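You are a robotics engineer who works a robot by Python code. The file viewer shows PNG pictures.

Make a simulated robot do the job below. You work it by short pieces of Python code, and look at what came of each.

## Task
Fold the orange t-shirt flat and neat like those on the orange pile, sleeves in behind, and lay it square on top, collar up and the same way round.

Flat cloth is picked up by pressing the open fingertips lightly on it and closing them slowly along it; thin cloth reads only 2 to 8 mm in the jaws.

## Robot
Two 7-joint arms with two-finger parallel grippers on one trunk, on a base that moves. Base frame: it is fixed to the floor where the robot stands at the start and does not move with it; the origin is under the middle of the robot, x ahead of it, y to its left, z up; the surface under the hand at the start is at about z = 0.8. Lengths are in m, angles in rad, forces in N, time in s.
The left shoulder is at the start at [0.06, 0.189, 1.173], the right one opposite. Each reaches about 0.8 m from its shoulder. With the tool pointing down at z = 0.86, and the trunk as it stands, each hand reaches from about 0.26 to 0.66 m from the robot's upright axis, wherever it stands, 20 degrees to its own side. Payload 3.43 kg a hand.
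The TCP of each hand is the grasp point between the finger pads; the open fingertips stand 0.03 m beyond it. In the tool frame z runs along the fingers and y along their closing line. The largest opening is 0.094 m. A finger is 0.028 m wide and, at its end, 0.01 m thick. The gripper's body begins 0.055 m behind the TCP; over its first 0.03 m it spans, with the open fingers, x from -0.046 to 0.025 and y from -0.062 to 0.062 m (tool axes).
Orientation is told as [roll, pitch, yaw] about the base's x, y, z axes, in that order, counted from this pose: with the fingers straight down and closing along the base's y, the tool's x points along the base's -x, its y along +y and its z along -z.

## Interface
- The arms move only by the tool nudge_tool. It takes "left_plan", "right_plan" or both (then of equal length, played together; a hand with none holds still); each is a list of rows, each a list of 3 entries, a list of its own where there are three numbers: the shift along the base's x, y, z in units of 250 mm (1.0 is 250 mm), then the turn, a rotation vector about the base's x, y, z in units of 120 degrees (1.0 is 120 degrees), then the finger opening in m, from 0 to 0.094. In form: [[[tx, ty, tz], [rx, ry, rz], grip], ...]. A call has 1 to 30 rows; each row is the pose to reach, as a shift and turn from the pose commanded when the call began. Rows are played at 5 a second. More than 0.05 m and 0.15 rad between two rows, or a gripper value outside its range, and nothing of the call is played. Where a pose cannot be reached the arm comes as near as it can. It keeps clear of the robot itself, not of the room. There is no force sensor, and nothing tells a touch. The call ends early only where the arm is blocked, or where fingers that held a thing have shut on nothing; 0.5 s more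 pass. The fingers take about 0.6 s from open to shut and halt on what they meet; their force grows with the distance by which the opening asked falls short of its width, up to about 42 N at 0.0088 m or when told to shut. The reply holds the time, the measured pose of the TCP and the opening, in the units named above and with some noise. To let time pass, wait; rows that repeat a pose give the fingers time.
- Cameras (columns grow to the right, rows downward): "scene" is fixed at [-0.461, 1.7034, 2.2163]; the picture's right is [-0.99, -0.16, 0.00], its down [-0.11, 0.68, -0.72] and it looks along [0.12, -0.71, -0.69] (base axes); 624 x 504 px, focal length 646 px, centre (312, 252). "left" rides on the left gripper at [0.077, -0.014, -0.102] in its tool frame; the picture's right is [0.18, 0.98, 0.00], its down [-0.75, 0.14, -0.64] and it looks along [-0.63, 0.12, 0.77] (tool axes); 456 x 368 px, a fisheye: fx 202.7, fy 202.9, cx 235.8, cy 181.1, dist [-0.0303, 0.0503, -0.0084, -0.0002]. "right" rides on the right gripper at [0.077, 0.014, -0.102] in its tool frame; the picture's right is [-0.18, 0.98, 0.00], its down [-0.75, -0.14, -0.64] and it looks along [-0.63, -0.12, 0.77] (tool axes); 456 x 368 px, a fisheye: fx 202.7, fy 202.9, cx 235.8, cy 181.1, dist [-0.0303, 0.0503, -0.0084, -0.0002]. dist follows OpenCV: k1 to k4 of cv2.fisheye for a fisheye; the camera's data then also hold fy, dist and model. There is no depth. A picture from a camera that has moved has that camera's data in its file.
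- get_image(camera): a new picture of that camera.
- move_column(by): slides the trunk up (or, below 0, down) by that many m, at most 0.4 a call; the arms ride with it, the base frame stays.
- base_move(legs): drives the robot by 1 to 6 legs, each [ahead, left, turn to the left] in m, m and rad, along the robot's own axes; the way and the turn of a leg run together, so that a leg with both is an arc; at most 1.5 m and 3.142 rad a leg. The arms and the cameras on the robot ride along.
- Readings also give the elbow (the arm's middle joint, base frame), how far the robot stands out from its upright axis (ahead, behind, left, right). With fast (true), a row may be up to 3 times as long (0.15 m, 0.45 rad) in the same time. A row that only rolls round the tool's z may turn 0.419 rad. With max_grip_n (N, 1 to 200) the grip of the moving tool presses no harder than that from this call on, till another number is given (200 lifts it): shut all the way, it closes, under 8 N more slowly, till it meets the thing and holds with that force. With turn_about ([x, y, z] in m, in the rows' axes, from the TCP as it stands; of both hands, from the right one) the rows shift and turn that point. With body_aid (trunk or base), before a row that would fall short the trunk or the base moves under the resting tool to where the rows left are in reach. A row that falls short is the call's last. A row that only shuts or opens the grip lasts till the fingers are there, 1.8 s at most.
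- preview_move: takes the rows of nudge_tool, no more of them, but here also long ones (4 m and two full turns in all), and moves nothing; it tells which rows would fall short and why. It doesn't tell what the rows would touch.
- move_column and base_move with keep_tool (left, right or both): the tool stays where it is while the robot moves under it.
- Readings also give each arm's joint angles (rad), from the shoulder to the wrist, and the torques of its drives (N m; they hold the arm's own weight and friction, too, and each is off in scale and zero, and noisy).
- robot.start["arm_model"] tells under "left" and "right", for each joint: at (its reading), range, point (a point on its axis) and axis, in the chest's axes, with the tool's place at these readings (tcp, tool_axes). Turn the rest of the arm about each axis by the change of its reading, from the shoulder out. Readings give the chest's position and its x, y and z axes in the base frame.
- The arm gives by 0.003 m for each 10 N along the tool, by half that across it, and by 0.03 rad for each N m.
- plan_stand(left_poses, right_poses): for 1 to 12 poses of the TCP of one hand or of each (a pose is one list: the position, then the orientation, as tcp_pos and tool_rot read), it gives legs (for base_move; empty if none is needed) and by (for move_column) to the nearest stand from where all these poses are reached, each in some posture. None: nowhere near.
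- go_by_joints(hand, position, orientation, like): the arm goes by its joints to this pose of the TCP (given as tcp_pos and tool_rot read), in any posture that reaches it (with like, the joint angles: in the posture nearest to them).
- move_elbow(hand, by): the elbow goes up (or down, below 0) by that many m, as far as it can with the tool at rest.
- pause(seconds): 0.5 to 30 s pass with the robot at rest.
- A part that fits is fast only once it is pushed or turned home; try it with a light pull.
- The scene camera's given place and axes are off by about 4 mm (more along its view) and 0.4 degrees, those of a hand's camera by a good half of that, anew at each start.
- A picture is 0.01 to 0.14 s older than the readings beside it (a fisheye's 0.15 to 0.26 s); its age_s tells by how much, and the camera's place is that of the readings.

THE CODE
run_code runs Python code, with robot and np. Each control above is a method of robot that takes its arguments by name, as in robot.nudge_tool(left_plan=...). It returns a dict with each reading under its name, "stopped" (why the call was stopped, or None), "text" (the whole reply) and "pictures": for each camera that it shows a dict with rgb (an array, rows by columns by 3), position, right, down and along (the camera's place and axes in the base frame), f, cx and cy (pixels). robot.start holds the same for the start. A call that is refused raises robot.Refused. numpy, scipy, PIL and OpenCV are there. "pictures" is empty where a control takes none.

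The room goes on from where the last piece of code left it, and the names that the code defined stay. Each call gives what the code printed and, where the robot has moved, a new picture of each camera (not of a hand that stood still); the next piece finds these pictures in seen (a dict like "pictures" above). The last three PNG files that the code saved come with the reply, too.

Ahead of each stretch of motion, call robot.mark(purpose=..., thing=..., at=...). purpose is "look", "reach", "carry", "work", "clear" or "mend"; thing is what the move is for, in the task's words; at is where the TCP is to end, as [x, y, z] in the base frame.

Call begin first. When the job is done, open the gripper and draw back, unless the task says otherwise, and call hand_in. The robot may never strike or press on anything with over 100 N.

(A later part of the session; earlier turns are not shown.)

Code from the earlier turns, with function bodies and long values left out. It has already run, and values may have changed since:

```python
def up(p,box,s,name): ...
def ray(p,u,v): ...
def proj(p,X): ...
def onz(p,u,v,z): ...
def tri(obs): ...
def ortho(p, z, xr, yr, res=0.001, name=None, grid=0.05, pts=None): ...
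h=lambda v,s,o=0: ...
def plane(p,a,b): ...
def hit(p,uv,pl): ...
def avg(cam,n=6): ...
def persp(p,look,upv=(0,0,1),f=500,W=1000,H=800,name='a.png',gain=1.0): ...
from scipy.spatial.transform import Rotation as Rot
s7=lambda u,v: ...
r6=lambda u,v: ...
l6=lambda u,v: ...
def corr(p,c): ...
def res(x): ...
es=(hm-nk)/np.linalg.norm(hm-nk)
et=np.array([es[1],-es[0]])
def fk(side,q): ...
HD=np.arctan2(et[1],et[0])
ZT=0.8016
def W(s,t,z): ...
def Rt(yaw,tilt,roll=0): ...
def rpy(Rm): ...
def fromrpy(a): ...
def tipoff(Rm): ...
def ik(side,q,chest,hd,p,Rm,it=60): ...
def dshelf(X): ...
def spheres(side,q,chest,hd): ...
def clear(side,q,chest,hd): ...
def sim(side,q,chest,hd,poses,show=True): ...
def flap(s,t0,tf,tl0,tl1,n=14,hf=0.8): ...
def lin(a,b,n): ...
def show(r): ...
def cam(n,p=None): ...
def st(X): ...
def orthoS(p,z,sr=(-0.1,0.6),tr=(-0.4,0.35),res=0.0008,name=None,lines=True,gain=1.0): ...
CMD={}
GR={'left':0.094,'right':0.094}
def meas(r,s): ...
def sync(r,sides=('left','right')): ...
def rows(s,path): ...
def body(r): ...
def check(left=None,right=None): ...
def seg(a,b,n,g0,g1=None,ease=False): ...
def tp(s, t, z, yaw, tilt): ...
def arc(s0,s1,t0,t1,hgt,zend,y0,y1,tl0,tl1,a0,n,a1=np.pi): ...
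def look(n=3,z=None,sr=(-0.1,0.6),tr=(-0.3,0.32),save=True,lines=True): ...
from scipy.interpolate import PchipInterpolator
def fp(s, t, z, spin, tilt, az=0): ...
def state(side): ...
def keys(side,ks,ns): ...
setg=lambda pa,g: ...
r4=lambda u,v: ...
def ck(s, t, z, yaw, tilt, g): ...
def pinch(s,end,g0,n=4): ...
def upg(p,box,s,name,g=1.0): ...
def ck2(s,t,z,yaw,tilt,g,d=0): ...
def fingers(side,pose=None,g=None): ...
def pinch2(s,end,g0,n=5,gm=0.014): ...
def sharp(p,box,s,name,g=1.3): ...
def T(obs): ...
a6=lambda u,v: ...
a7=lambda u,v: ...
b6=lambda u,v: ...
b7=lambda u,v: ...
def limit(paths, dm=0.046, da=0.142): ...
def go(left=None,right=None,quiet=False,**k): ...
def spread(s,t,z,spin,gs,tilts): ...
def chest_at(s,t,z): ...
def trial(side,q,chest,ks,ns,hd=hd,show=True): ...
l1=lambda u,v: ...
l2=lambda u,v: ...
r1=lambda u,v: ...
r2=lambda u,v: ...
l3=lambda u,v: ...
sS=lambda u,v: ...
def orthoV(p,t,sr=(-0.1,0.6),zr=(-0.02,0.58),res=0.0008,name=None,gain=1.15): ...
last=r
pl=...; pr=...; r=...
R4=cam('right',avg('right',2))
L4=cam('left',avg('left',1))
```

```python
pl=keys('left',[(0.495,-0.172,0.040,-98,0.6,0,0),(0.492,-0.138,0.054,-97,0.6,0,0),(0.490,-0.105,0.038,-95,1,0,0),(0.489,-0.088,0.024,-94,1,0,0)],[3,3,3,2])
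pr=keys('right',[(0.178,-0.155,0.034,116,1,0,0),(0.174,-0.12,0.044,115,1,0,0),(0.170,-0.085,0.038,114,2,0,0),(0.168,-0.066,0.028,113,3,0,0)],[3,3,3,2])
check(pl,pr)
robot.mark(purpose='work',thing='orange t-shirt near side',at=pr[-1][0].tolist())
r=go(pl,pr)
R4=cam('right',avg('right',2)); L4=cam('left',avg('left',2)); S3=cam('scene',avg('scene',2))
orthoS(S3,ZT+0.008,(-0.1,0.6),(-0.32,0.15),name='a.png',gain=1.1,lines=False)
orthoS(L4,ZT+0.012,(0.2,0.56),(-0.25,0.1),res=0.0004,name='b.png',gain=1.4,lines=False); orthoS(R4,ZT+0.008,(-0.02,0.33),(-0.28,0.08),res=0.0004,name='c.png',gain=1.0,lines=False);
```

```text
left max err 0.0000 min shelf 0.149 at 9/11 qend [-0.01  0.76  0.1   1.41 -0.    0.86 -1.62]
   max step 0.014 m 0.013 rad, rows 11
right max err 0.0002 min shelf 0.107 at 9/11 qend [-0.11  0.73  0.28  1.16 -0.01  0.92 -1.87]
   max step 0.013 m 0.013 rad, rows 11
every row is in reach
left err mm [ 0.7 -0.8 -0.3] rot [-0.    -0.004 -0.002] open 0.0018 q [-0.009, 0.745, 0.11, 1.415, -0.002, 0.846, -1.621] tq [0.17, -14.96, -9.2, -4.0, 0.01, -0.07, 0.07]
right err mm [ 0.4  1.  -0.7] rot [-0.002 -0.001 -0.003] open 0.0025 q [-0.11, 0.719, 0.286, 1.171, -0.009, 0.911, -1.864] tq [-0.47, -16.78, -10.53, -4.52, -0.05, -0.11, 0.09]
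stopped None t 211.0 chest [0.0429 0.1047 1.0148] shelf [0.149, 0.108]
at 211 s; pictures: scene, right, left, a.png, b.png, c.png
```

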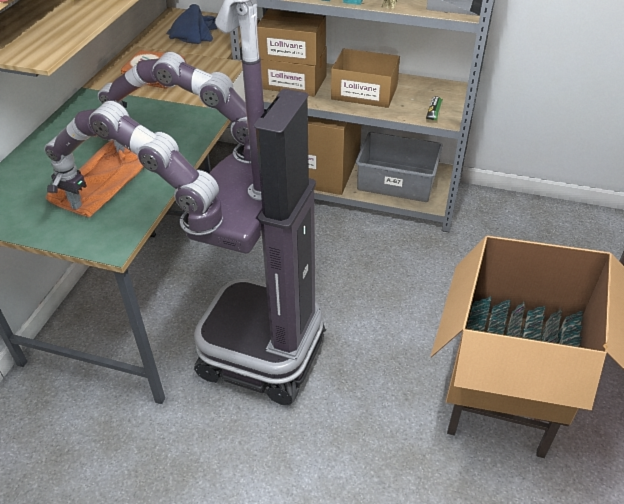

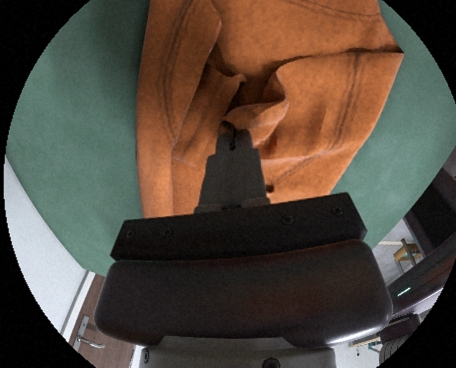

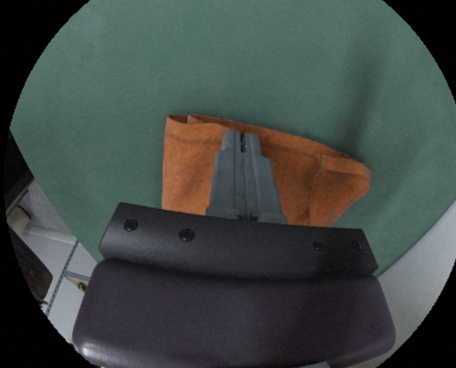

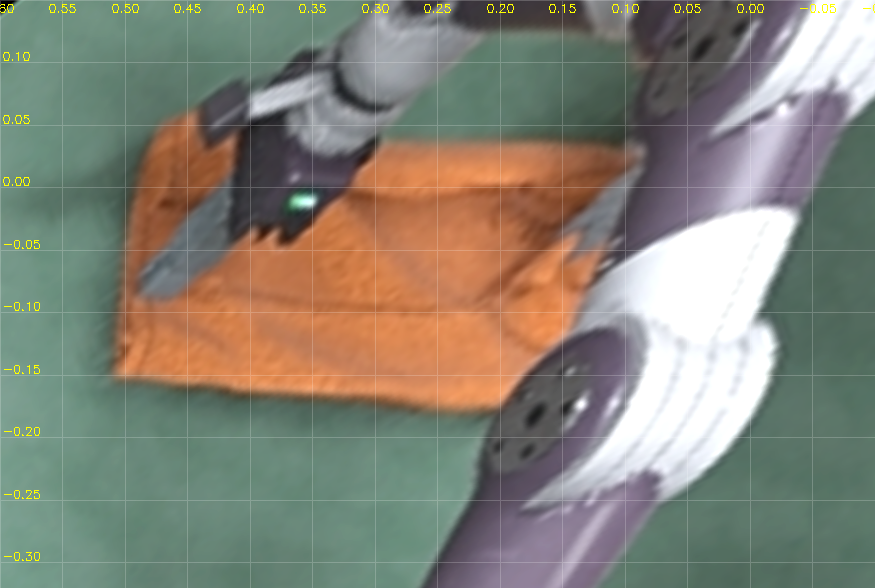

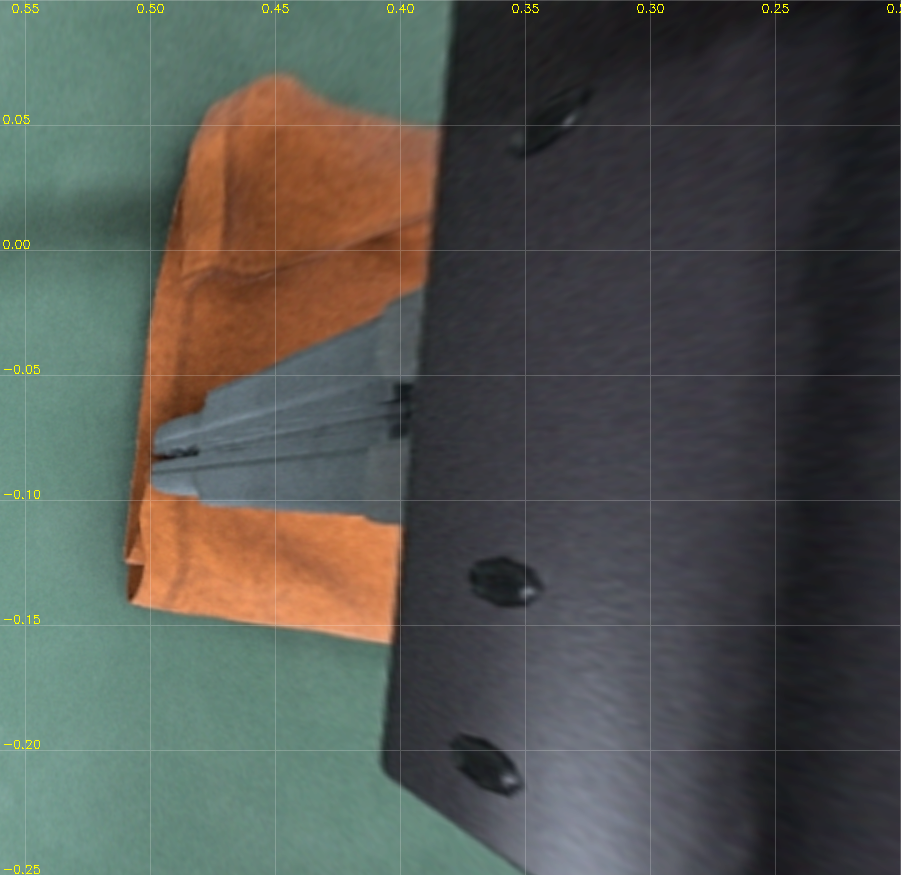

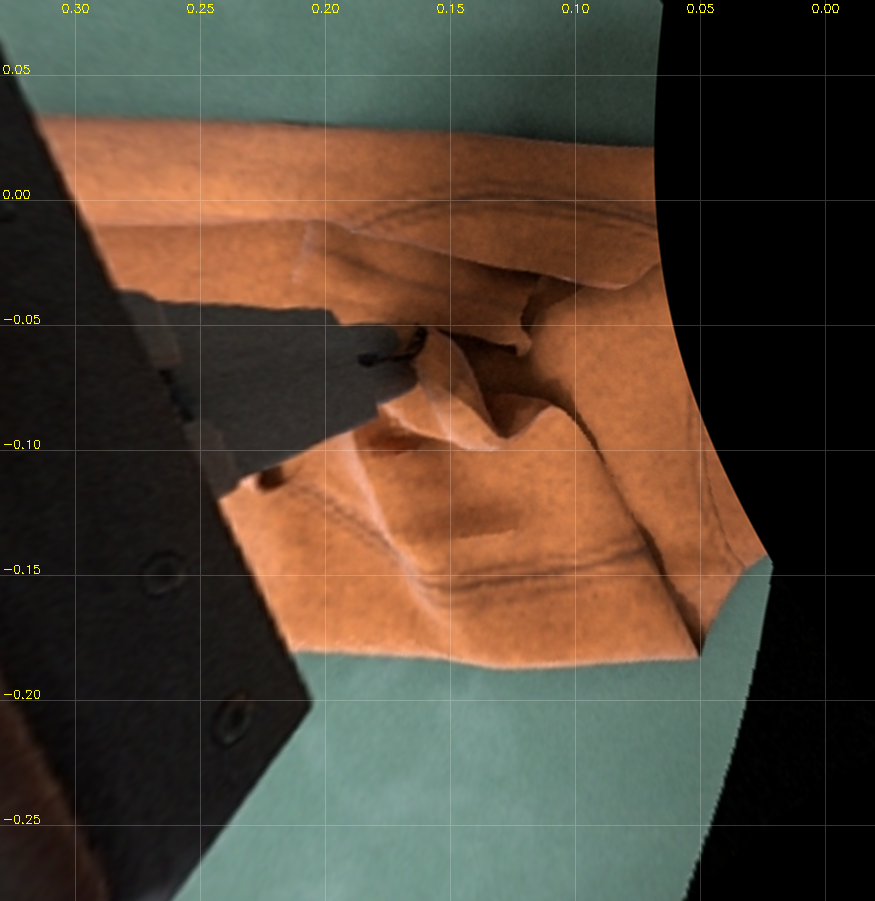

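```python
pl=keys('left',[(0.488,-0.060,0.017,-94,3,0,0)],[4])
pr=keys('right',[(0.169,-0.038,0.021,108,5,0,0)],[4])
check(pl,pr)
r=go(pl,pr)
R4=cam('right',avg('right',2)); L4=cam('left',avg('left',2)); S3=cam('scene',avg('scene',2))
orthoS(S3,ZT+0.008,(-0.1,0.6),(-0.32,0.15),name='a.png',gain=1.1,lines=False)
orthoS(L4,ZT+0.012,(0.3,0.56),(-0.2,0.1),res=0.0004,name='b.png',gain=1.4,lines=False); orthoS(R4,ZT+0.008,(-0.02,0.33),(-0.28,0.08),res=0.0004,name='c.png',gain=1.0,lines=False);
```

```text
left max err 0.0001 min shelf 0.147 at 3/4 qend [-0.01  0.84  0.08  1.31 -0.    0.86 -1.62]
   max step 0.007 m 0.009 rad, rows 4
right max err 0.0001 min shelf 0.107 at 2/4 qend [-0.1   0.82  0.24  1.06 -0.01  0.93 -1.78]
   max step 0.007 m 0.023 rad, rows 4
every row is in reach
left err mm [ 0.9  0.5 -0.9] rot [-0.003  0.001 -0.005] open 0.0018 q [-0.005, 0.831, 0.086, 1.309, 0.003, 0.862, -1.632] tq [-0.24, -15.75, -9.61, -4.21, 0.03, -0.14, 0.1]
right err mm [ 0.5  1.4 -0.7] rot [ 0.    -0.003 -0.003] open 0.0025 q [-0.108, 0.813, 0.248, 1.065, -0.009, 0.922, -1.778] tq [0.0, -17.51, -10.97, -4.9, 0.11, -0.17, 0.08]
stopped None t 212.4 chest [0.0431 0.1047 1.0148] shelf [0.147, 0.106]
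at 214 s; pictures: scene, right, left, a.png, b.png, c.png
```

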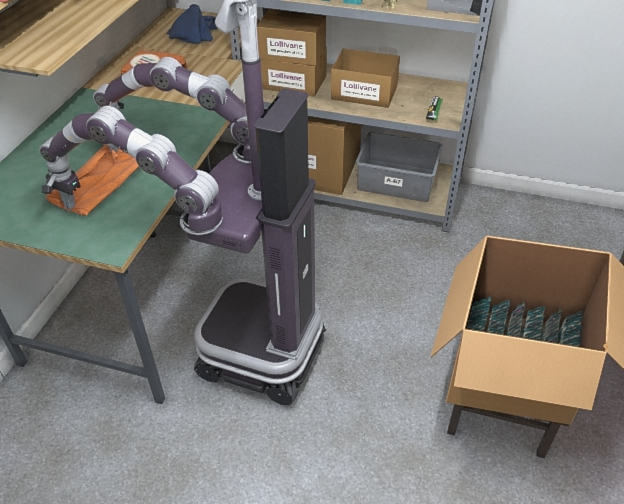

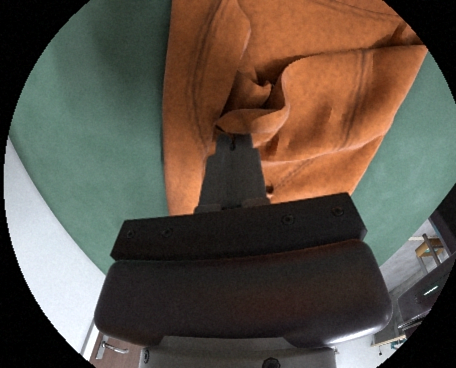

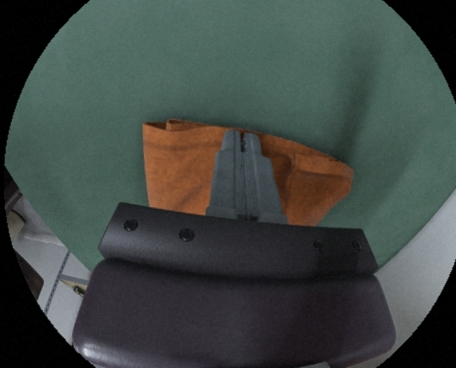

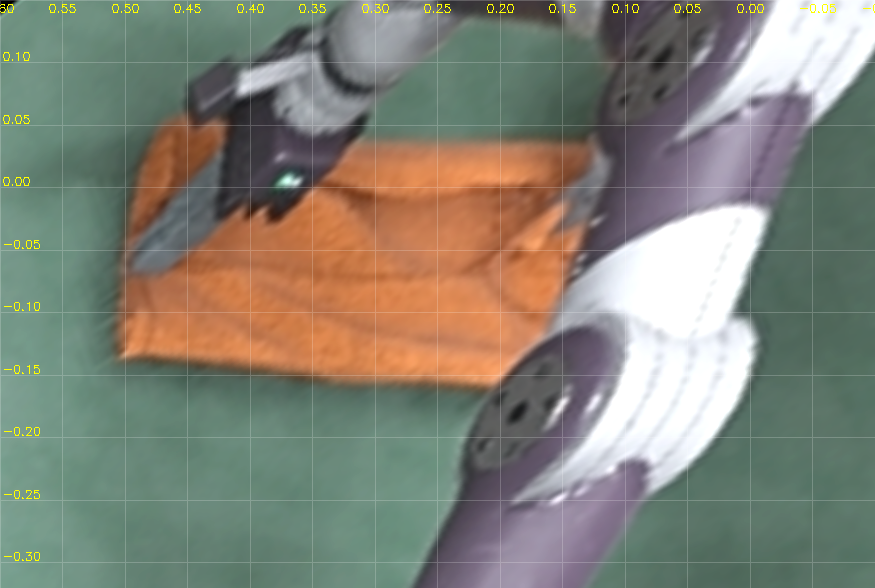

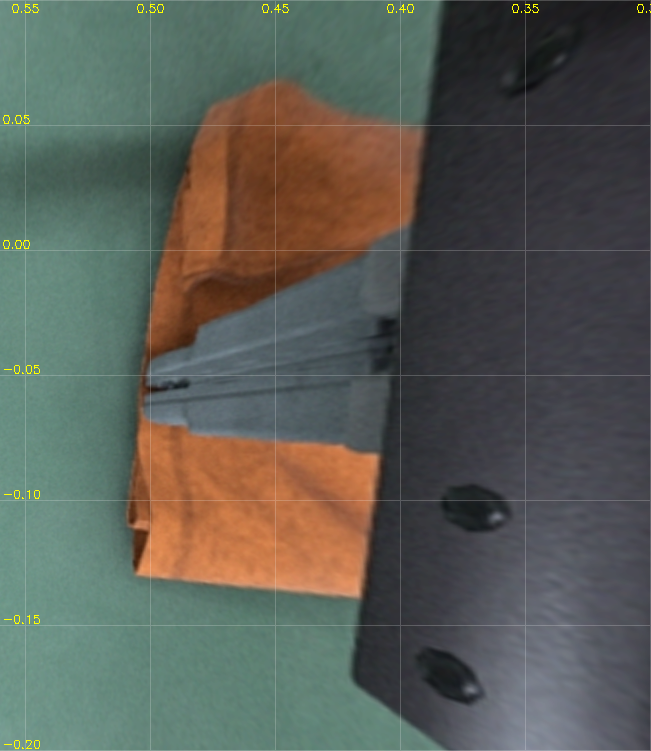

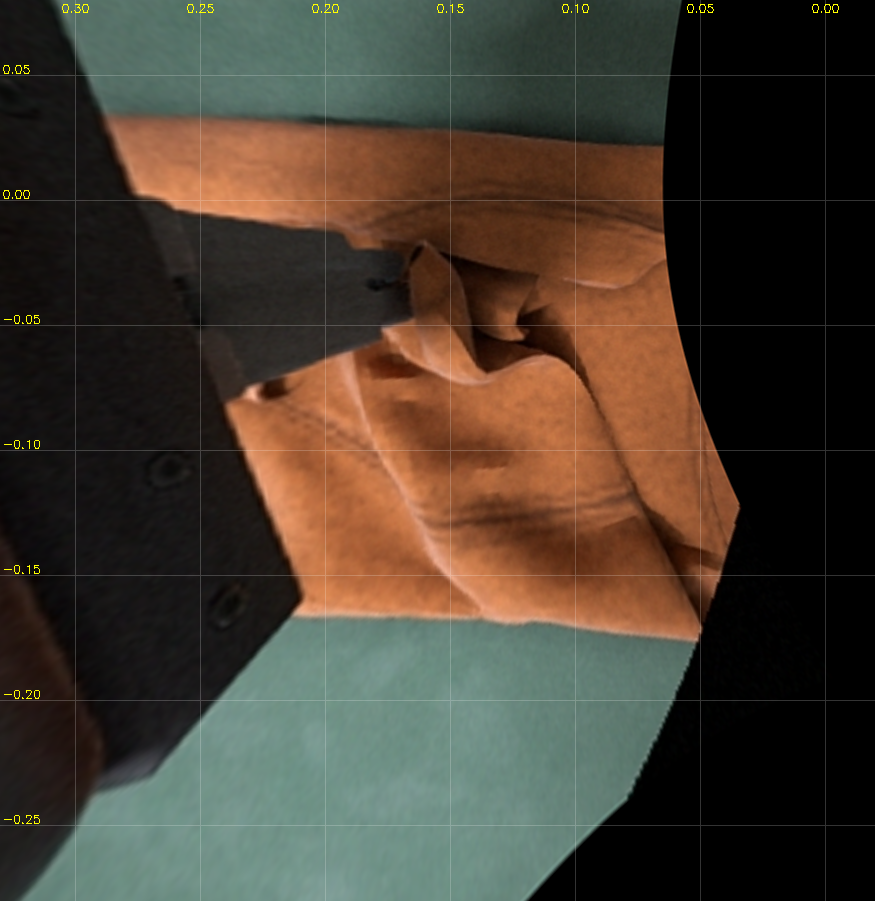

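```python
pl=keys('left',[(0.488,-0.054,0.018,-94,3,0,0.015),(0.488,-0.044,0.023,-94,3,0,0.036),(0.490,-0.044,0.075,-94,6,0,0.04)],[1,2,4])
pr=keys('right',[(0.167,-0.032,0.024,108,5,0,0.015),(0.164,-0.023,0.032,108,7,0,0.036),(0.166,-0.028,0.085,104,12,0,0.04)],[1,2,4])
check(pl,pr)
robot.mark(purpose='clear',thing='orange t-shirt near side',at=pr[-1][0].tolist())
r=go(pl,pr)
R5=cam('right',avg('right',4)); L5=cam('left',avg('left',4)); S5=cam('scene',avg('scene',4))
orthoS(S5,ZT+0.008,(-0.1,0.6),(-0.32,0.15),name='a.png',gain=1.1,lines=False)
orthoS(L5,ZT+0.012,(0.3,0.56),(-0.2,0.1),res=0.0004,name='b.png',gain=1.4,lines=False); orthoS(R5,ZT+0.008,(-0.02,0.33),(-0.28,0.08),res=0.0004,name='c.png',gain=1.0,lines=False);
```

```text
left max err 0.0009 min shelf 0.119 at 6/7 qend [-0.    0.9  -0.21  1.41 -0.    0.94 -1.62]
   max step 0.019 m 0.020 rad, rows 7
right max err 0.0002 min shelf 0.067 at 6/7 qend [-0.1   0.74  0.09  1.24 -0.02  0.87 -1.71]
   max step 0.018 m 0.036 rad, rows 7
every row is in reach
left err mm [ 0.1 -0.1  0.1] rot [-0.001 -0.003  0.002] open 0.0387 q [-0.003, 0.773, 0.037, 1.272, -0.002, 0.949, -1.623] tq [0.08, -14.83, -10.05, -5.05, -0.05, -0.01, 0.06]
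right err mm [ 0.3  0.2 -0.4] rot [ 0.005 -0.     0.002] open 0.0385 q [-0.101, 0.667, 0.244, 1.133, -0.017, 0.887, -1.716] tq [-0.11, -15.96, -11.26, -5.35, 0.06, -0.12, 0.04]
stopped None t 215.6 chest [0.0424 0.1047 1.0147] shelf [0.119, 0.066]
at 216 s; pictures: scene, right, left, a.png, b.png, c.png
```

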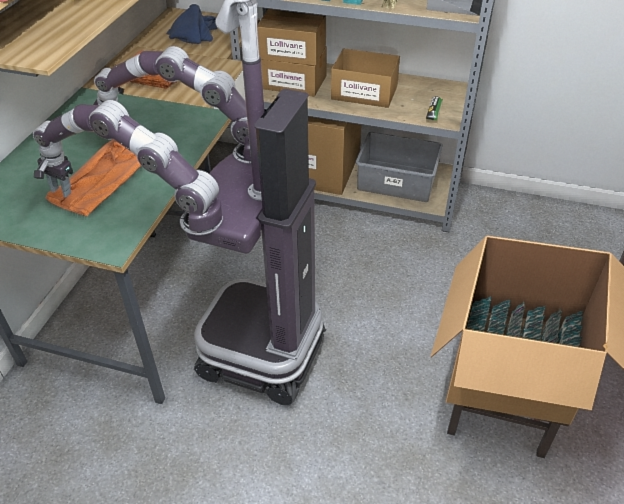

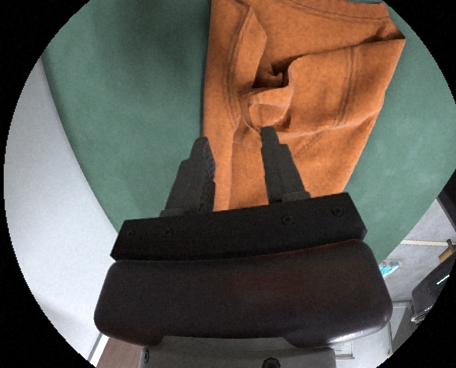

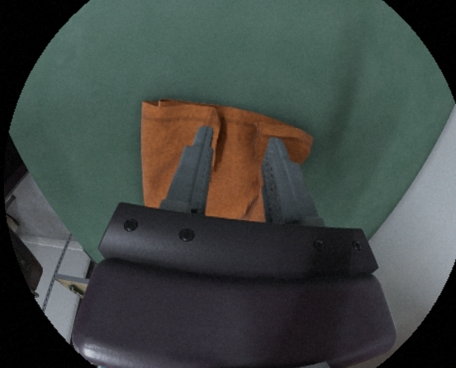

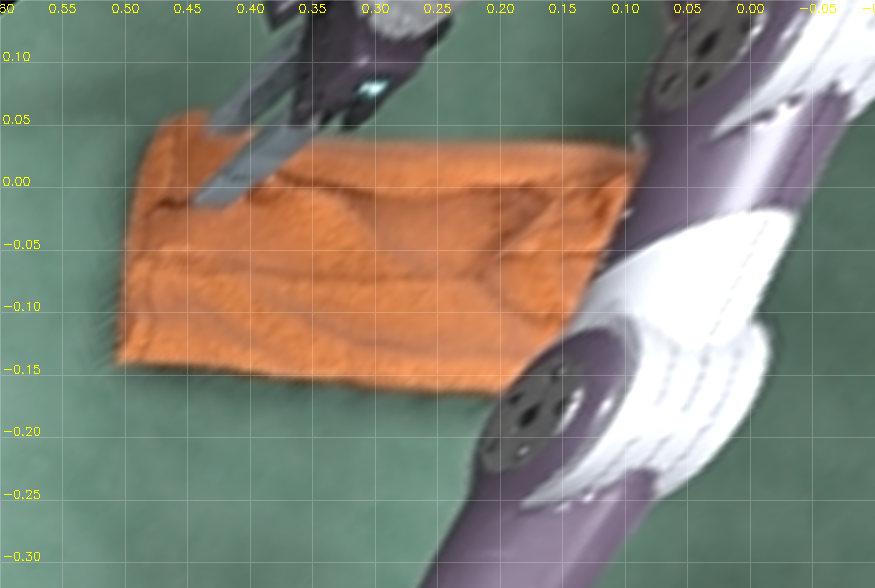

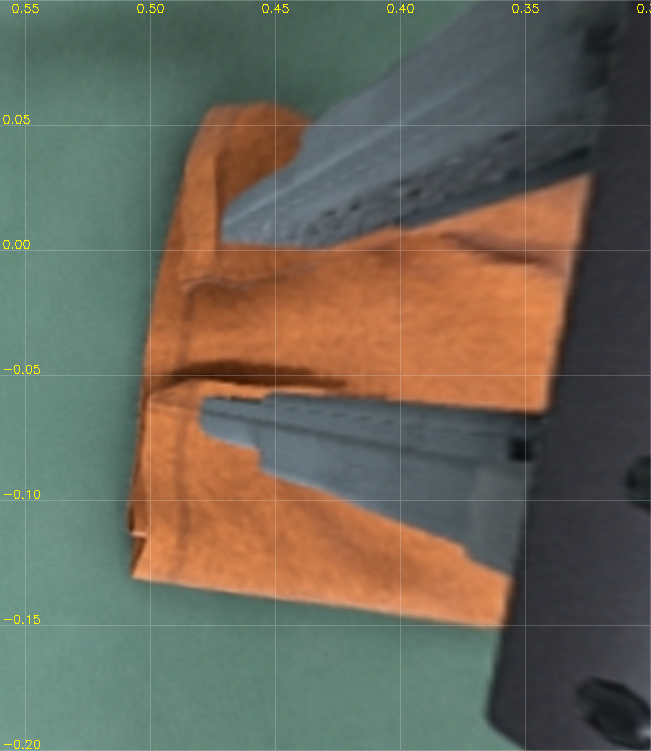

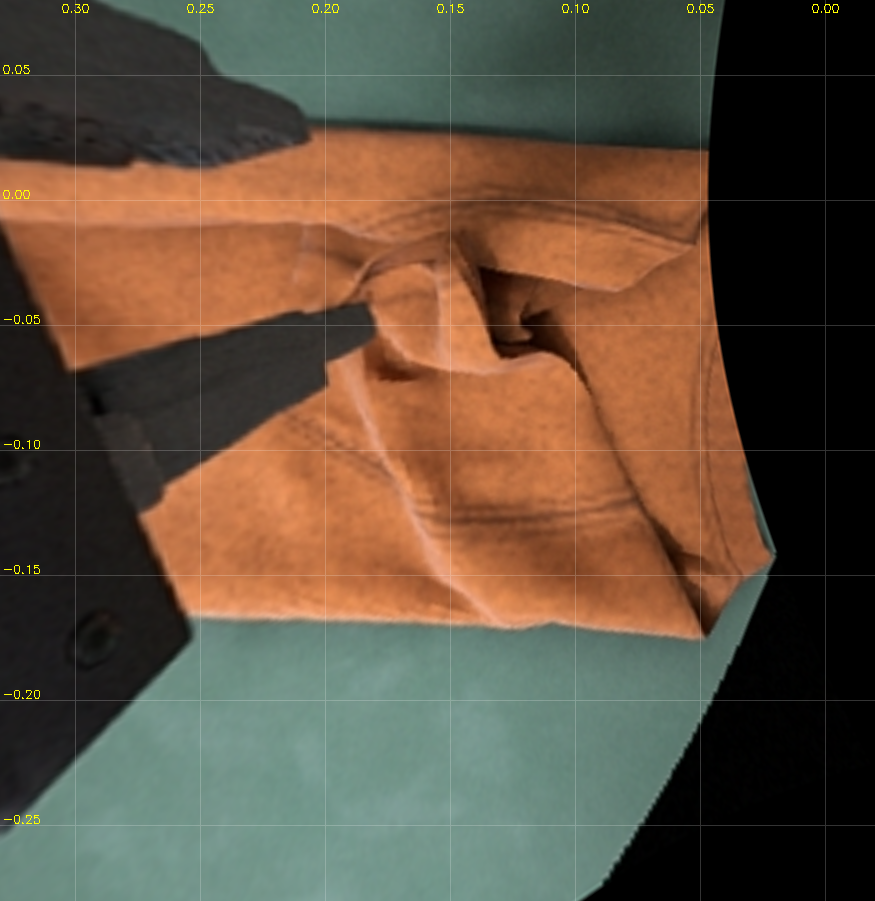

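```python
for p in [(160,402),(200,241),(213,208)]: X=onz(S5,*p,0.0); print('leg',X.round(3),st(X).round(3))
print(last['stands out'], last['robot x, y, heading'])
print([ (j['range']) for j in robot.start['arm_model']['left']['joints']] if 'joints' in robot.start['arm_model']['left'] else robot.start['arm_model']['left'].keys())
def gap(ql,qr,chest,hd):
    a=spheres('left',ql,chest,hd); b=spheres('right',qr,chest,hd)
    D=np.linalg.norm(a[:,None,:3]-b[None,:,:3],axis=2)-a[:,None,3]-b[None,:,3]; return D.min()
def ta(ft,fs):  # lean of the tool towards +t and +s in degrees -> tilt, azimuth
    a,b=np.tan(np.radians([ft,fs])); return np.degrees(np.arctan(np.hypot(a,b))),np.degrees(np.arctan2(b,a))
def fq(s,t,z,spin,ft,fs):
    Q=Rot.from_rotvec(np.r_[es,0]*np.radians(-ft)).as_matrix()@Rt(HD+np.radians(spin),0)
    Q=Rot.from_rotvec(np.r_[et,0]*np.radians(fs)).as_matrix()@Q
    return (W(s,t,ZT+z)-0.03*Q[:,2],Q)
Q=fq(0,0,0,0,20,10)[1]; print('tool z in s,t,z',Q[:2,2]@es,Q[:2,2]@et,Q[2,2])
ql0=np.array([-0.3,0.8,0.1,1.3,0,0.7,-2.6]); qr0=np.array([0.4,0.5,0.3,1.5,0,0.5,-0.5])
def ev2(base,L,Rr,ql=ql0,qr=qr0,cz=1.015,pr_=True):
    c=W(base[0],base[1],cz); hh=HD+np.radians(base[2])
    for _ in range(2):
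        ql,el=ik('left',ql,c,hh,*fq(*L)); qr,er=ik('right',qr,c,hh,*fq(*Rr))
    o=(ql,qr,el,er,gap(ql,qr,c,hh),clear('left',ql,c,hh),clear('right',qr,c,hh))
    if pr_: print(base,L[3:],Rr[3:],'\n    L',ql.round(2),'R',qr.round(2),'err %.3f %.3f gap %.3f shelf %.3f %.3f'%o[2:])
    return o
for base in [(0.5,-0.62,0),(0.5,-0.64,-15),(0.45,-0.62,-15),(0.4,-0.62,-25)]:
    ev2(base,(0.47,0.035,0.005,-184,18,-7),(0.49,-0.11,0.0,-6,18,-7))
for base in [(0.1,-0.60,0),(0.15,-0.60,-15),(0.2,-0.6,-20)]:
    ev2(base,(0.05,-0.005,0.01,-182,18,12),(0.05,-0.15,0.005,-2,18,12))
```

```text
leg [0.392 0.385 0.   ] [ 0.646 -0.34 ]
leg [ 0.506 -0.551  0.   ] [-0.255 -0.063]
leg [ 0.512 -0.811  0.   ] [-0.51  -0.011]
[0.64, 0.26, 0.29, 0.27] [0.0402, 0.1061, -0.189]
dict_keys(['at', 'range', 'point', 'axis', 'slides', 'tcp', 'tool_axes'])
tool z in s,t,z 0.1631759111665348 0.3420201433256686 -0.9254165783983234
(0.5, -0.62, 0) (-184, 18, -7) (-6, 18, -7) 
    L [-0.35  1.12  0.    0.93  0.    0.76 -2.84] R [-0.5   0.51  0.51  1.42 -0.51  0.53  1.01] err 0.000 0.000 gap -0.018 shelf 0.182 0.207
(0.5, -0.64, -15) (-184, 18, -7) (-6, 18, -7) 
    L [-0.07  0.96  0.08  1.15  0.02  0.62 -2.87] R [-0.71  0.77  0.34  1.16 -0.39  0.68  0.81] err 0.000 0.000 gap 0.001 shelf 0.172 0.223
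(0.45, -0.62, -15) (-184, 18, -7) (-6, 18, -7) 
    L [ 0.01  0.53  0.92  0.67  0.06  0.69 -2.98] R [-0.81  0.78  0.35  1.11 -0.4   0.73  0.91] err 0.000 0.000 gap -0.011 shelf 0.174 0.219
(0.4, -0.62, -25) (-184, 18, -7) (-6, 18, -7) 
    L [ 0.28  0.9  -0.21  1.77 -0.02  0.36 -2.98] R [-1.03  1.09  0.12  0.82 -0.34  0.94  0.86] err 0.024 0.000 gap -0.004 shelf 0.124 0.229
(0.1, -0.6, 0) (-182, 18, 12) (-2, 18, 12) 
    L [-0.55  1.05  0.03  1.03 -0.43  0.91 -2.41] R [-0.28  0.2   0.66  1.8   0.71  0.16 -0.33] err 0.000 0.000 gap 0.009 shelf 0.139 0.215
(0.15, -0.6, -15) (-182, 18, 12) (-2, 18, 12) 
    L [-0.38  0.94  0.08  1.17 -0.47  0.86 -2.27] R [-0.4   0.36  0.53  1.7   0.64  0.26 -0.4 ] err 0.000 0.000 gap 0.021 shelf 0.127 0.221
(0.2, -0.6, -20) (-182, 18, 12) (-2, 18, 12) 
    L [-0.37  1.01  0.05  1.09 -0.45  0.94 -2.23] R [-0.35  0.41  0.5   1.66  0.66  0.33 -0.53] err 0.000 0.000 gap 0.023 shelf 0.130 0.223
at 216 s; pictures: none, as the robot has not moved
```

```python
import itertools,warnings; warnings.filterwarnings('ignore')
def score(o):
    ql,qr,el,er,g,cl,cr=o
    return min((g-0.015)/0.03,(0.98-ql[5])/0.15,(ql[5]-0.2)/0.15,(0.98-qr[5])/0.15,(qr[5]-0.2)/0.15,(2.99-abs(ql[6]))/0.12,(ql[3]-0.7)/0.3,(qr[3]-0.7)/0.3,(0.002-max(el,er))/0.001)
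res=[]
for sb,tb,hb,fl,fr in itertools.product((0.45,0.52),(-0.60,-0.64),(0,-12,-22),(12,17),(26,34)):
    o=ev2((sb,tb,hb),(0.47,0.035,0.005,-183,fl,-7),(0.49,-0.11,0.0,-6,fr,-7),pr_=False); res.append((score(o),(sb,tb,hb,fl,fr),o))
res.sort(key=lambda x:-x[0])
for s_,k,o in res[:6]: print(round(s_,2),k,o[0].round(2),o[1].round(2),np.round(o[4:],3))
res=[]
for sb,tb,hb,fl,fr in itertools.product((0.05,0.12,0.2),(-0.60,-0.64),(0,-12,-22),(18,24),(20,28,34)):
    o=ev2((sb,tb,hb),(0.05,-0.005,0.01,-182,fl,12),(0.05,-0.15,0.005,-2,fr,12),pr_=False); res.append((score(o),(sb,tb,hb,fl,fr),o))
res.sort(key=lambda x:-x[0])
for s_,k,o in res[:8]: print(round(s_,2),k,o[0].round(2),o[1].round(2),np.round(o[4:],3))
```

```text
0.74 (0.52, -0.6, -12, 12, 34) [-0.17  0.96  0.07  1.14  0.05  0.73 -2.84] [-0.72  0.08  1.36  0.92 -0.92  0.47  1.35] [0.044 0.167 0.272]
0.74 (0.52, -0.6, -12, 17, 34) [-0.18  0.89  0.12  1.24 -0.01  0.57 -2.78] [-0.72  0.08  1.36  0.92 -0.92  0.47  1.35] [0.05  0.169 0.272]
0.64 (0.52, -0.6, -22, 17, 26) [ 0.    0.76  0.18  1.41 -0.    0.47 -2.8 ] [-0.83  0.48  0.72  1.17 -0.66  0.49  1.07] [0.034 0.16  0.244]
0.6 (0.52, -0.64, -22, 12, 34) [ 0.05  0.98  0.06  1.12  0.06  0.75 -2.89] [-0.82  0.45  0.97  0.88 -0.81  0.46  1.17] [0.034 0.166 0.279]
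0.6 (0.52, -0.64, -22, 17, 34) [ 0.03  0.9   0.11  1.22  0.02  0.59 -2.84] [-0.82  0.45  0.97  0.88 -0.81  0.46  1.17] [0.039 0.168 0.279]
0.56 (0.52, -0.6, -22, 12, 26) [ 0.02  0.82  0.14  1.33  0.06  0.62 -2.87] [-0.83  0.48  0.72  1.17 -0.66  0.49  1.07] [0.032 0.157 0.244]
0.43 (0.2, -0.6, -22, 18, 20) [-0.34  0.98  0.07  1.13 -0.46  0.92 -2.21] [-0.39  0.39  0.53  1.64  0.73  0.3  -0.6 ] [0.031 0.126 0.231]
0.42 (0.05, -0.64, -22, 18, 20) [-0.04  0.78  0.17  1.39 -0.52  0.66 -2.39] [-0.73  0.65  0.33  1.44  0.22  0.33  0.22] [0.028 0.12  0.235]
0.33 (0.12, -0.64, -22, 18, 20) [-0.17  0.91  0.1   1.22 -0.48  0.8  -2.34] [-0.57  0.58  0.38  1.5   0.42  0.32 -0.12] [0.025 0.128 0.235]
0.23 (0.12, -0.6, -22, 18, 20) [-0.21  0.78  0.17  1.39 -0.53  0.72 -2.22] [-0.59  0.44  0.47  1.64  0.55  0.23 -0.23] [0.035 0.114 0.231]
0.21 (0.05, -0.6, -22, 18, 20) [-0.08  0.66  0.24  1.54 -0.6   0.59 -2.26] [-0.76  0.54  0.37  1.61  0.25  0.23  0.21] [0.037 0.107 0.232]
0.15 (0.05, -0.64, -12, 18, 20) [-0.23  0.91  0.1   1.21 -0.46  0.76 -2.46] [-0.58  0.55  0.38  1.58  0.25  0.25  0.21] [0.019 0.131 0.233]
0.11 (0.2, -0.64, -22, 24, 28) [-0.31  1.04  0.05  1.05 -0.56  0.87 -2.19] [-0.39  0.35  0.73  1.45  0.99  0.22 -0.84] [0.035 0.153 0.265]
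0.1 (0.05, -0.6, -22, 24, 20) [-0.1   0.58  0.33  1.59 -0.85  0.5  -2.  ] [-0.76  0.54  0.37  1.61  0.25  0.23  0.21] [0.018 0.122 0.232]
at 216 s; pictures: none, as the robot has not moved
```

```python
def legclr(b):
    a=np.radians(b[2]); f=np.array([np.sin(a),np.cos(a)]); l=np.array([np.cos(a),-np.sin(a)]); d=np.array([0.646,-0.34])-b[:2]
    return np.hypot(max(abs(d@f)-0.23,0),max(abs(d@l)-0.23,0))-0.02
res=[]
for sb,tb,hb,sp,fl,fr in itertools.product((0.34,0.40,0.45),(-0.60,-0.64),(-10,-20,-28),(-168,-176),(12,17),(30,38)):
    if legclr((sb,tb,hb))<0.03: continue
    o=ev2((sb,tb,hb),(0.47,0.035,0.005,sp,fl,-8),(0.49,-0.11,0.0,-6,fr,-4),pr_=False); res.append((score(o),(sb,tb,hb,sp,fl,fr),o))
res.sort(key=lambda x:-x[0])
for s_,k,o in res[:12]: print(round(s_,2),k,o[0].round(2),o[1].round(2),np.round(o[4:],3),round(legclr(k[:3]),3))
```

```text
0.49 (0.45, -0.6, -28, -168, 17, 30) [ 0.28  0.63  0.25  1.58  0.2   0.36 -2.88] [-1.03  0.57  0.78  0.91 -0.64  0.54  1.13] [0.03  0.142 0.258] 0.045
0.38 (0.45, -0.6, -28, -168, 12, 30) [ 0.3   0.69  0.21  1.51  0.19  0.51 -2.88] [-1.03  0.57  0.78  0.91 -0.64  0.54  1.13] [0.026 0.139 0.258] 0.045
0.36 (0.45, -0.64, -28, -168, 17, 30) [ 0.3   0.76  0.18  1.41  0.17  0.47 -2.86] [-0.99  0.77  0.55  0.87 -0.57  0.58  1.01] [0.026 0.151 0.262] 0.064
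0.35 (0.45, -0.64, -20, -176, 17, 30) [ 0.13  0.85  0.14  1.3   0.13  0.54 -2.94] [-0.89  0.67  0.63  0.97 -0.64  0.54  1.12] [0.026 0.16  0.258] 0.037
0.35 (0.45, -0.64, -20, -168, 17, 30) [ 0.13  0.85  0.14  1.3   0.13  0.54 -2.8 ] [-0.89  0.67  0.63  0.97 -0.64  0.54  1.12] [0.026 0.16  0.258] 0.037
0.24 (0.4, -0.6, -10, -168, 17, 30) [ 0.02  0.79  0.17  1.38  0.18  0.5  -2.9 ] [-0.89  0.49  0.83  1.   -0.74  0.58  1.38] [0.022 0.152 0.245] 0.037
0.22 (0.45, -0.64, -28, -168, 12, 30) [ 0.31  0.82  0.14  1.33  0.17  0.63 -2.86] [-0.99  0.77  0.55  0.87 -0.57  0.58  1.01] [0.021 0.149 0.262] 0.064
0.16 (0.45, -0.64, -20, -176, 12, 30) [ 0.14  0.92  0.09  1.2   0.14  0.7  -2.95] [-0.89  0.67  0.63  0.97 -0.64  0.54  1.12] [0.02  0.158 0.258] 0.037
0.16 (0.45, -0.64, -20, -168, 12, 30) [ 0.14  0.92  0.09  1.2   0.14  0.7  -2.81] [-0.89  0.67  0.63  0.97 -0.64  0.54  1.12] [0.02  0.158 0.258] 0.037
0.08 (0.4, -0.6, -20, -168, 12, 30) [ 0.23  0.74  0.18  1.44  0.21  0.57 -2.96] [-1.02  0.61  0.74  0.9  -0.67  0.61  1.25] [0.017 0.137 0.252] 0.07
0.07 (0.4, -0.64, -20, -168, 17, 30) [ 0.23  0.81  0.16  1.34  0.2   0.53 -2.95] [-0.97  0.8   0.53  0.85 -0.6   0.65  1.13] [0.017 0.151 0.259] 0.084
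0.07 (0.4, -0.6, -20, -168, 17, 30) [ 0.22  0.64  0.3   1.47  0.23  0.43 -2.98] [-1.02  0.61  0.74  0.9  -0.67  0.61  1.25] [0.023 0.142 0.252] 0.07
at 216 s; pictures: none, as the robot has not moved
```

```python
def base_now(r=None):
    x,y,a=(r or last)['robot x, y, heading']; return np.r_[st(np.array([x,y])),np.degrees(a-HD)]
def leg_to(b,b0=None):
    b0=base_now() if b0 is None else np.array(b0); th=np.radians(b[2]-b0[2]); a=np.radians(b0[2])+th/2
    d=np.array(b[:2])-b0[:2]; f=np.array([np.sin(a),np.cos(a)]); l=np.array([np.cos(a),-np.sin(a)]); k=np.sinc(th/2/np.pi)
    return [float(d@f/k),float(d@l/k),float(th)]
def ride_clear(b,n=8):
    b0=base_now(); cz=body(last)[0][2]
    for k in np.linspace(0,1,n):
        bb=b0+(np.array(b)-b0)*k; c=W(bb[0],bb[1],cz); hh=HD+np.radians(bb[2])
        print(bb.round(3),[round(float(clear(s,np.array(last[s+'_joint angles']),c,hh)),3) for s in ('left','right')],round(legclr(bb),3))
B1=(0.46,-0.63,-24)
print(base_now(),leg_to(B1)); ride_clear(B1,6)
o=ev2(B1,(0.47,0.035,0.005,-174,16,-8),(0.49,-0.11,0.0,-6,30,-5))
```

```text
[ 0.31016818 -0.63661502 -0.70079524] [-0.02576269339844124, 0.14880241205664277, -0.40664783614061933]
[ 0.31  -0.637 -0.701] [0.12, 0.067] 0.106
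[ 0.34  -0.635 -5.361] [0.106, 0.072] 0.088
[  0.37   -0.634 -10.02 ] [0.093, 0.08] 0.074
[  0.4    -0.633 -14.68 ] [0.081, 0.092] 0.062
[  0.43   -0.631 -19.34 ] [0.071, 0.108] 0.05
[  0.46  -0.63 -24.  ] [0.063, 0.128] 0.038
(0.46, -0.63, -24) (-174, 16, -8) (-6, 30, -5) 
    L [ 0.19  0.79  0.17  1.38  0.14  0.51 -2.91] R [-0.94  0.65  0.66  0.94 -0.64  0.55  1.1 ] err 0.000 0.000 gap 0.027 shelf 0.154 0.260
at 216 s; pictures: none, as the robot has not moved
```

```python
def stateq(side):
    p,Q=CMD[side]; X=p+0.03*Q[:,2]; z=np.array([Q[:2,2]@es,Q[:2,2]@et,Q[2,2]])
    ft=np.degrees(np.arcsin(z[1])); fs=np.degrees(np.arctan2(z[0],-z[2]))
    Q0=fq(0,0,0,0,ft,fs)[1]; sp=-np.degrees(Rot.from_matrix(Q0.T@Q).as_rotvec()[2])
    if side=='left' and sp>90: sp-=360
    return np.array([*st(X),X[2]-ZT,sp,ft,fs,GR[side]])
def keysq(side,ks,ns):
    K=np.vstack([stateq(side)]+[np.array(k,float) for k in ks]); Tt=np.r_[0,np.cumsum(ns)]
    V=PchipInterpolator(Tt,K)(np.arange(1,Tt[-1]+1))
    return [(*fq(*v[:6]),float(v[6])) for v in V]
def check2(pl,pr,every=3):
    c,hh=body(last)
    a=sim('left',np.array(last['left_joint angles']),c,hh,[(p,Q) for p,Q,g in pl]); b=sim('right',np.array(last['right_joint angles']),c,hh,[(p,Q) for p,Q,g in pr])
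    g=[gap(x[0],y[0],c,hh) for x,y in zip(a,b)]; print('gap min %.3f at %d'%(min(g),np.argmin(g)))
    for i in list(range(0,len(a),every))+[len(a)-1]: print('  ',i,a[i][0].round(2),b[i][0].round(2),round(g[i],3))
    p=limit({'left':pl,'right':pr}); n=len(p['left']); print('rows',n)
    if n<=30: print(robot.preview_move(left_plan=rows('left',p['left']),right_plan=rows('right',p['right']))['text'])
robot.mark(purpose='reach',thing='orange t-shirt hem',at=fq(0.498,-0.10,0.005,-6,30,-5)[0].tolist())
r=robot.base_move(legs=[leg_to(B1)]); last=r; sync(r); print(r['stopped'],base_now(),stateq('left').round(3),stateq('right').round(3))
for s in ('left','right'): print(np.abs(fq(*stateq(s)[:6])[1]-CMD[s][1]).max())
pl=keysq('left',[(0.45,0.02,0.065,-152,12,-7,0.042),(0.478,0.033,0.035,-174,16,-6,0.042)],[6,6])
pr=keysq('right',[(0.34,-0.14,0.085,30,24,-5,0.042),(0.498,-0.10,0.04,-6,30,-5,0.042)],[6,6])
check2(pl,pr)
```

```text
None [  0.46044158  -0.62790481 -23.50451549] [ 3.93000e-01 -1.40000e-02  7.40000e-02 -1.16982e+02  5.70100e+00
 -2.31700e+00  4.00000e-02] [ 8.9000e-02 -1.2500e-01  8.4000e-02  8.0672e+01  1.0959e+01 -4.7490e+00
  4.0000e-02]
2.220446049250313e-16
3.3306690738754696e-16
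left max err 0.0002 min shelf 0.071 at 0/12 qend [ 0.19  0.73  0.14  1.4   0.07  0.57 -2.85]
right max err 0.0001 min shelf 0.136 at 0/12 qend [-0.95  0.68  0.5   1.   -0.58  0.62  1.03]
gap min 0.015 at 11
   0 [ 0.03  0.76  0.05  1.29  0.01  0.91 -1.78] [-0.19  0.55  0.31  1.27 -0.04  0.76 -1.45] 0.193
   3 [ 0.11  0.73  0.07  1.34  0.07  0.8  -2.21] [-0.47  0.38  0.43  1.45 -0.2   0.54 -0.59] 0.14
   6 [ 0.16  0.72  0.1   1.37  0.09  0.71 -2.52] [-0.72  0.36  0.5   1.4  -0.42  0.52  0.21] 0.083
   9 [ 0.18  0.72  0.12  1.39  0.09  0.63 -2.75] [-0.88  0.51  0.53  1.19 -0.56  0.57  0.79] 0.033
   11 [ 0.19  0.73  0.14  1.4   0.07  0.57 -2.85] [-0.95  0.68  0.5   1.   -0.58  0.62  1.03] 0.015
rows 13
every row is in reach
at 217 s; pictures: scene, right, left
```

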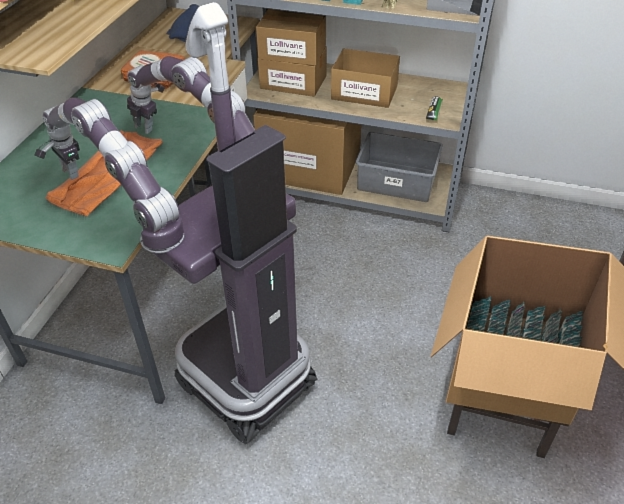

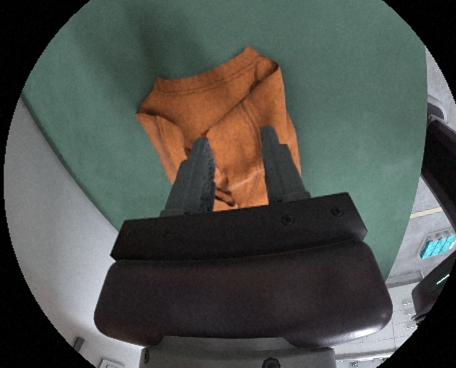

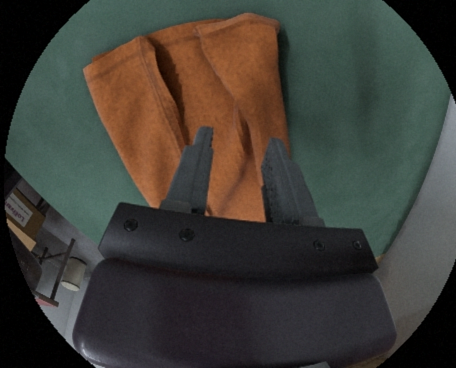

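```python
R6=cam('right',avg('right',6)); L6=cam('left',avg('left',6)); S6=cam('scene',avg('scene',6))
orthoS(R6,ZT+0.003,(-0.02,0.25),(-0.22,0.06),res=0.0003,name='a.png',gain=1.05,lines=False)
orthoS(L6,ZT+0.011,(0.3,0.55),(-0.18,0.1),res=0.0003,name='b.png',gain=1.4,lines=False)
sharp(S6,(40,120,175,225),7,'c.png',1.0)
```

```text
at 217 s; pictures: a.png, b.png, c.png
```

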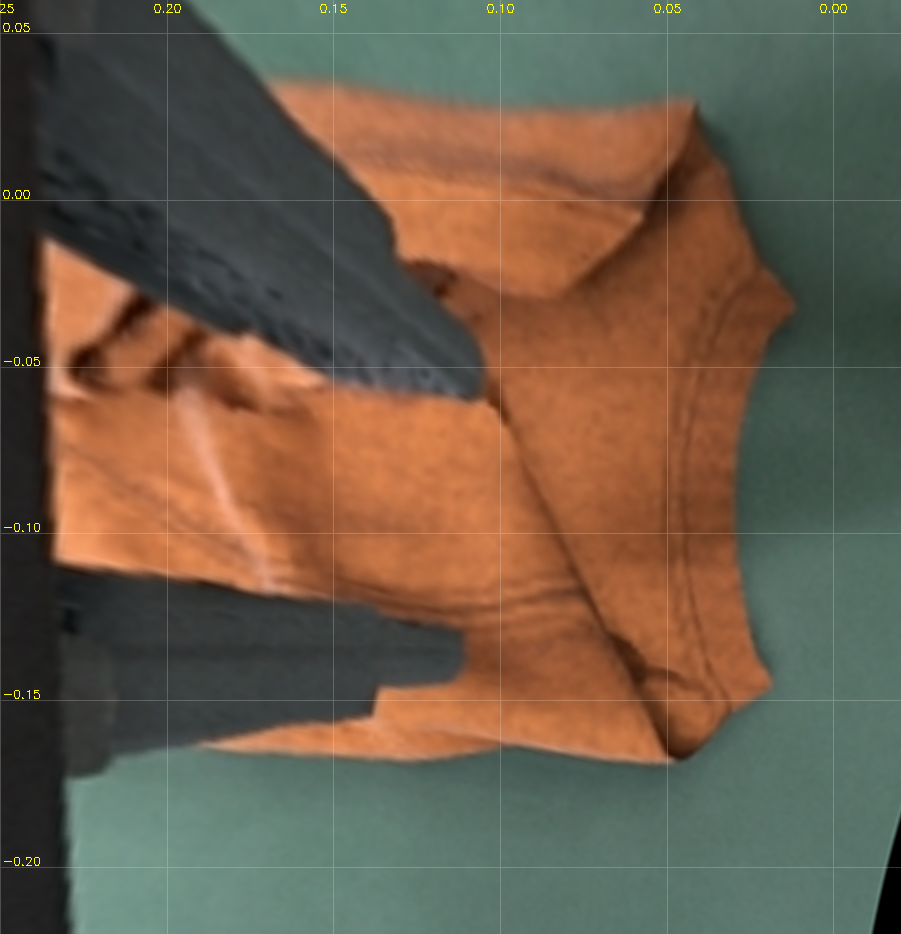

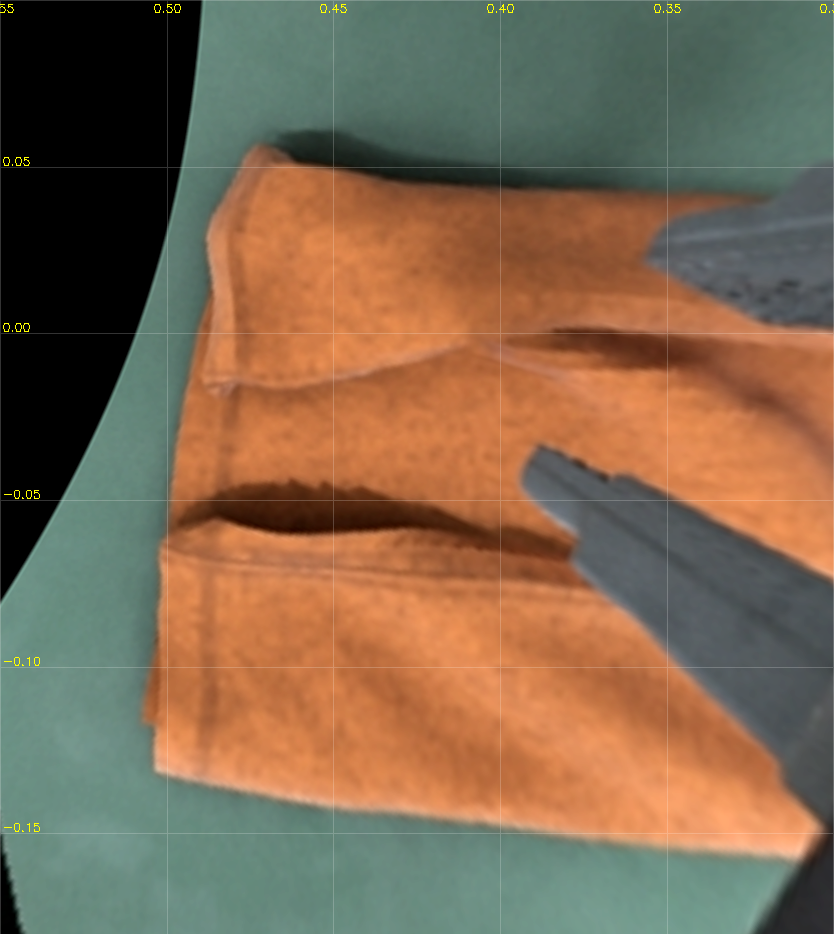

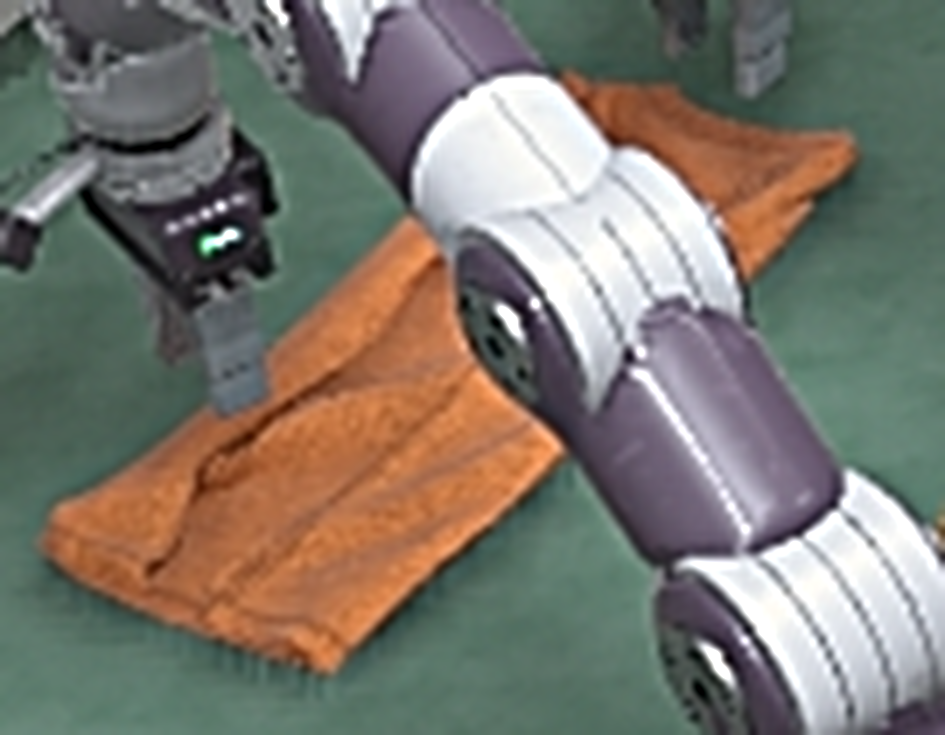

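```python
pl=keysq('left',[(0.45,0.02,0.065,-152,12,-7,0.042),(0.479,0.031,0.032,-174,16,-6,0.042)],[6,6])
pr=keysq('right',[(0.34,-0.14,0.085,30,26,-5,0.042),(0.495,-0.098,0.034,-6,34,-5,0.042)],[6,6])
check2(pl,pr,6)
r=go(pl,pr)
R7=cam('right',avg('right',4)); L7=cam('left',avg('left',4))
upg(R7,(110,0,370,220),4,'a.png',1.2); upg(L7,(110,0,370,220),4,'b.png',1.4)
sharp(cam('scene',avg('scene',2)),(20,90,175,235),6,'c.png',1.0)
```

```text
left max err 0.0002 min shelf 0.071 at 0/12 qend [ 0.19  0.72  0.15  1.41  0.07  0.56 -2.86]
right max err 0.0001 min shelf 0.137 at 0/12 qend [-0.95  0.61  0.62  0.98 -0.72  0.55  1.17]
gap min 0.022 at 11
   0 [ 0.03  0.76  0.05  1.29  0.01  0.91 -1.78] [-0.19  0.55  0.31  1.27 -0.04  0.75 -1.45] 0.193
   6 [ 0.16  0.72  0.1   1.37  0.09  0.71 -2.52] [-0.72  0.32  0.55  1.41 -0.5   0.47  0.29] 0.085
   11 [ 0.19  0.72  0.15  1.41  0.07  0.56 -2.86] [-0.95  0.61  0.62  0.98 -0.72  0.55  1.17] 0.022
rows 13
every row is in reach
left err mm [ 0.1  1.4 -0.3] rot [-0.003  0.002  0.002] open 0.0418 q [0.19, 0.712, 0.166, 1.407, 0.075, 0.562, -2.857] tq [-0.11, -14.7, -9.6, -4.28, -0.02, -0.41, 0.06]
right err mm [0.  0.5 0.3] rot [ 0.001 -0.    -0.001] open 0.0415 q [-0.949, 0.599, 0.634, 0.984, -0.73, 0.55, 1.178] tq [-0.07, -16.55, -11.34, -4.88, -0.28, -0.21, 0.11]
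stopped None t 221.0 chest [0.0752 0.2518 1.015 ] shelf [0.147, 0.25]
at 221 s; pictures: scene, right, left, a.png, b.png, c.png
```

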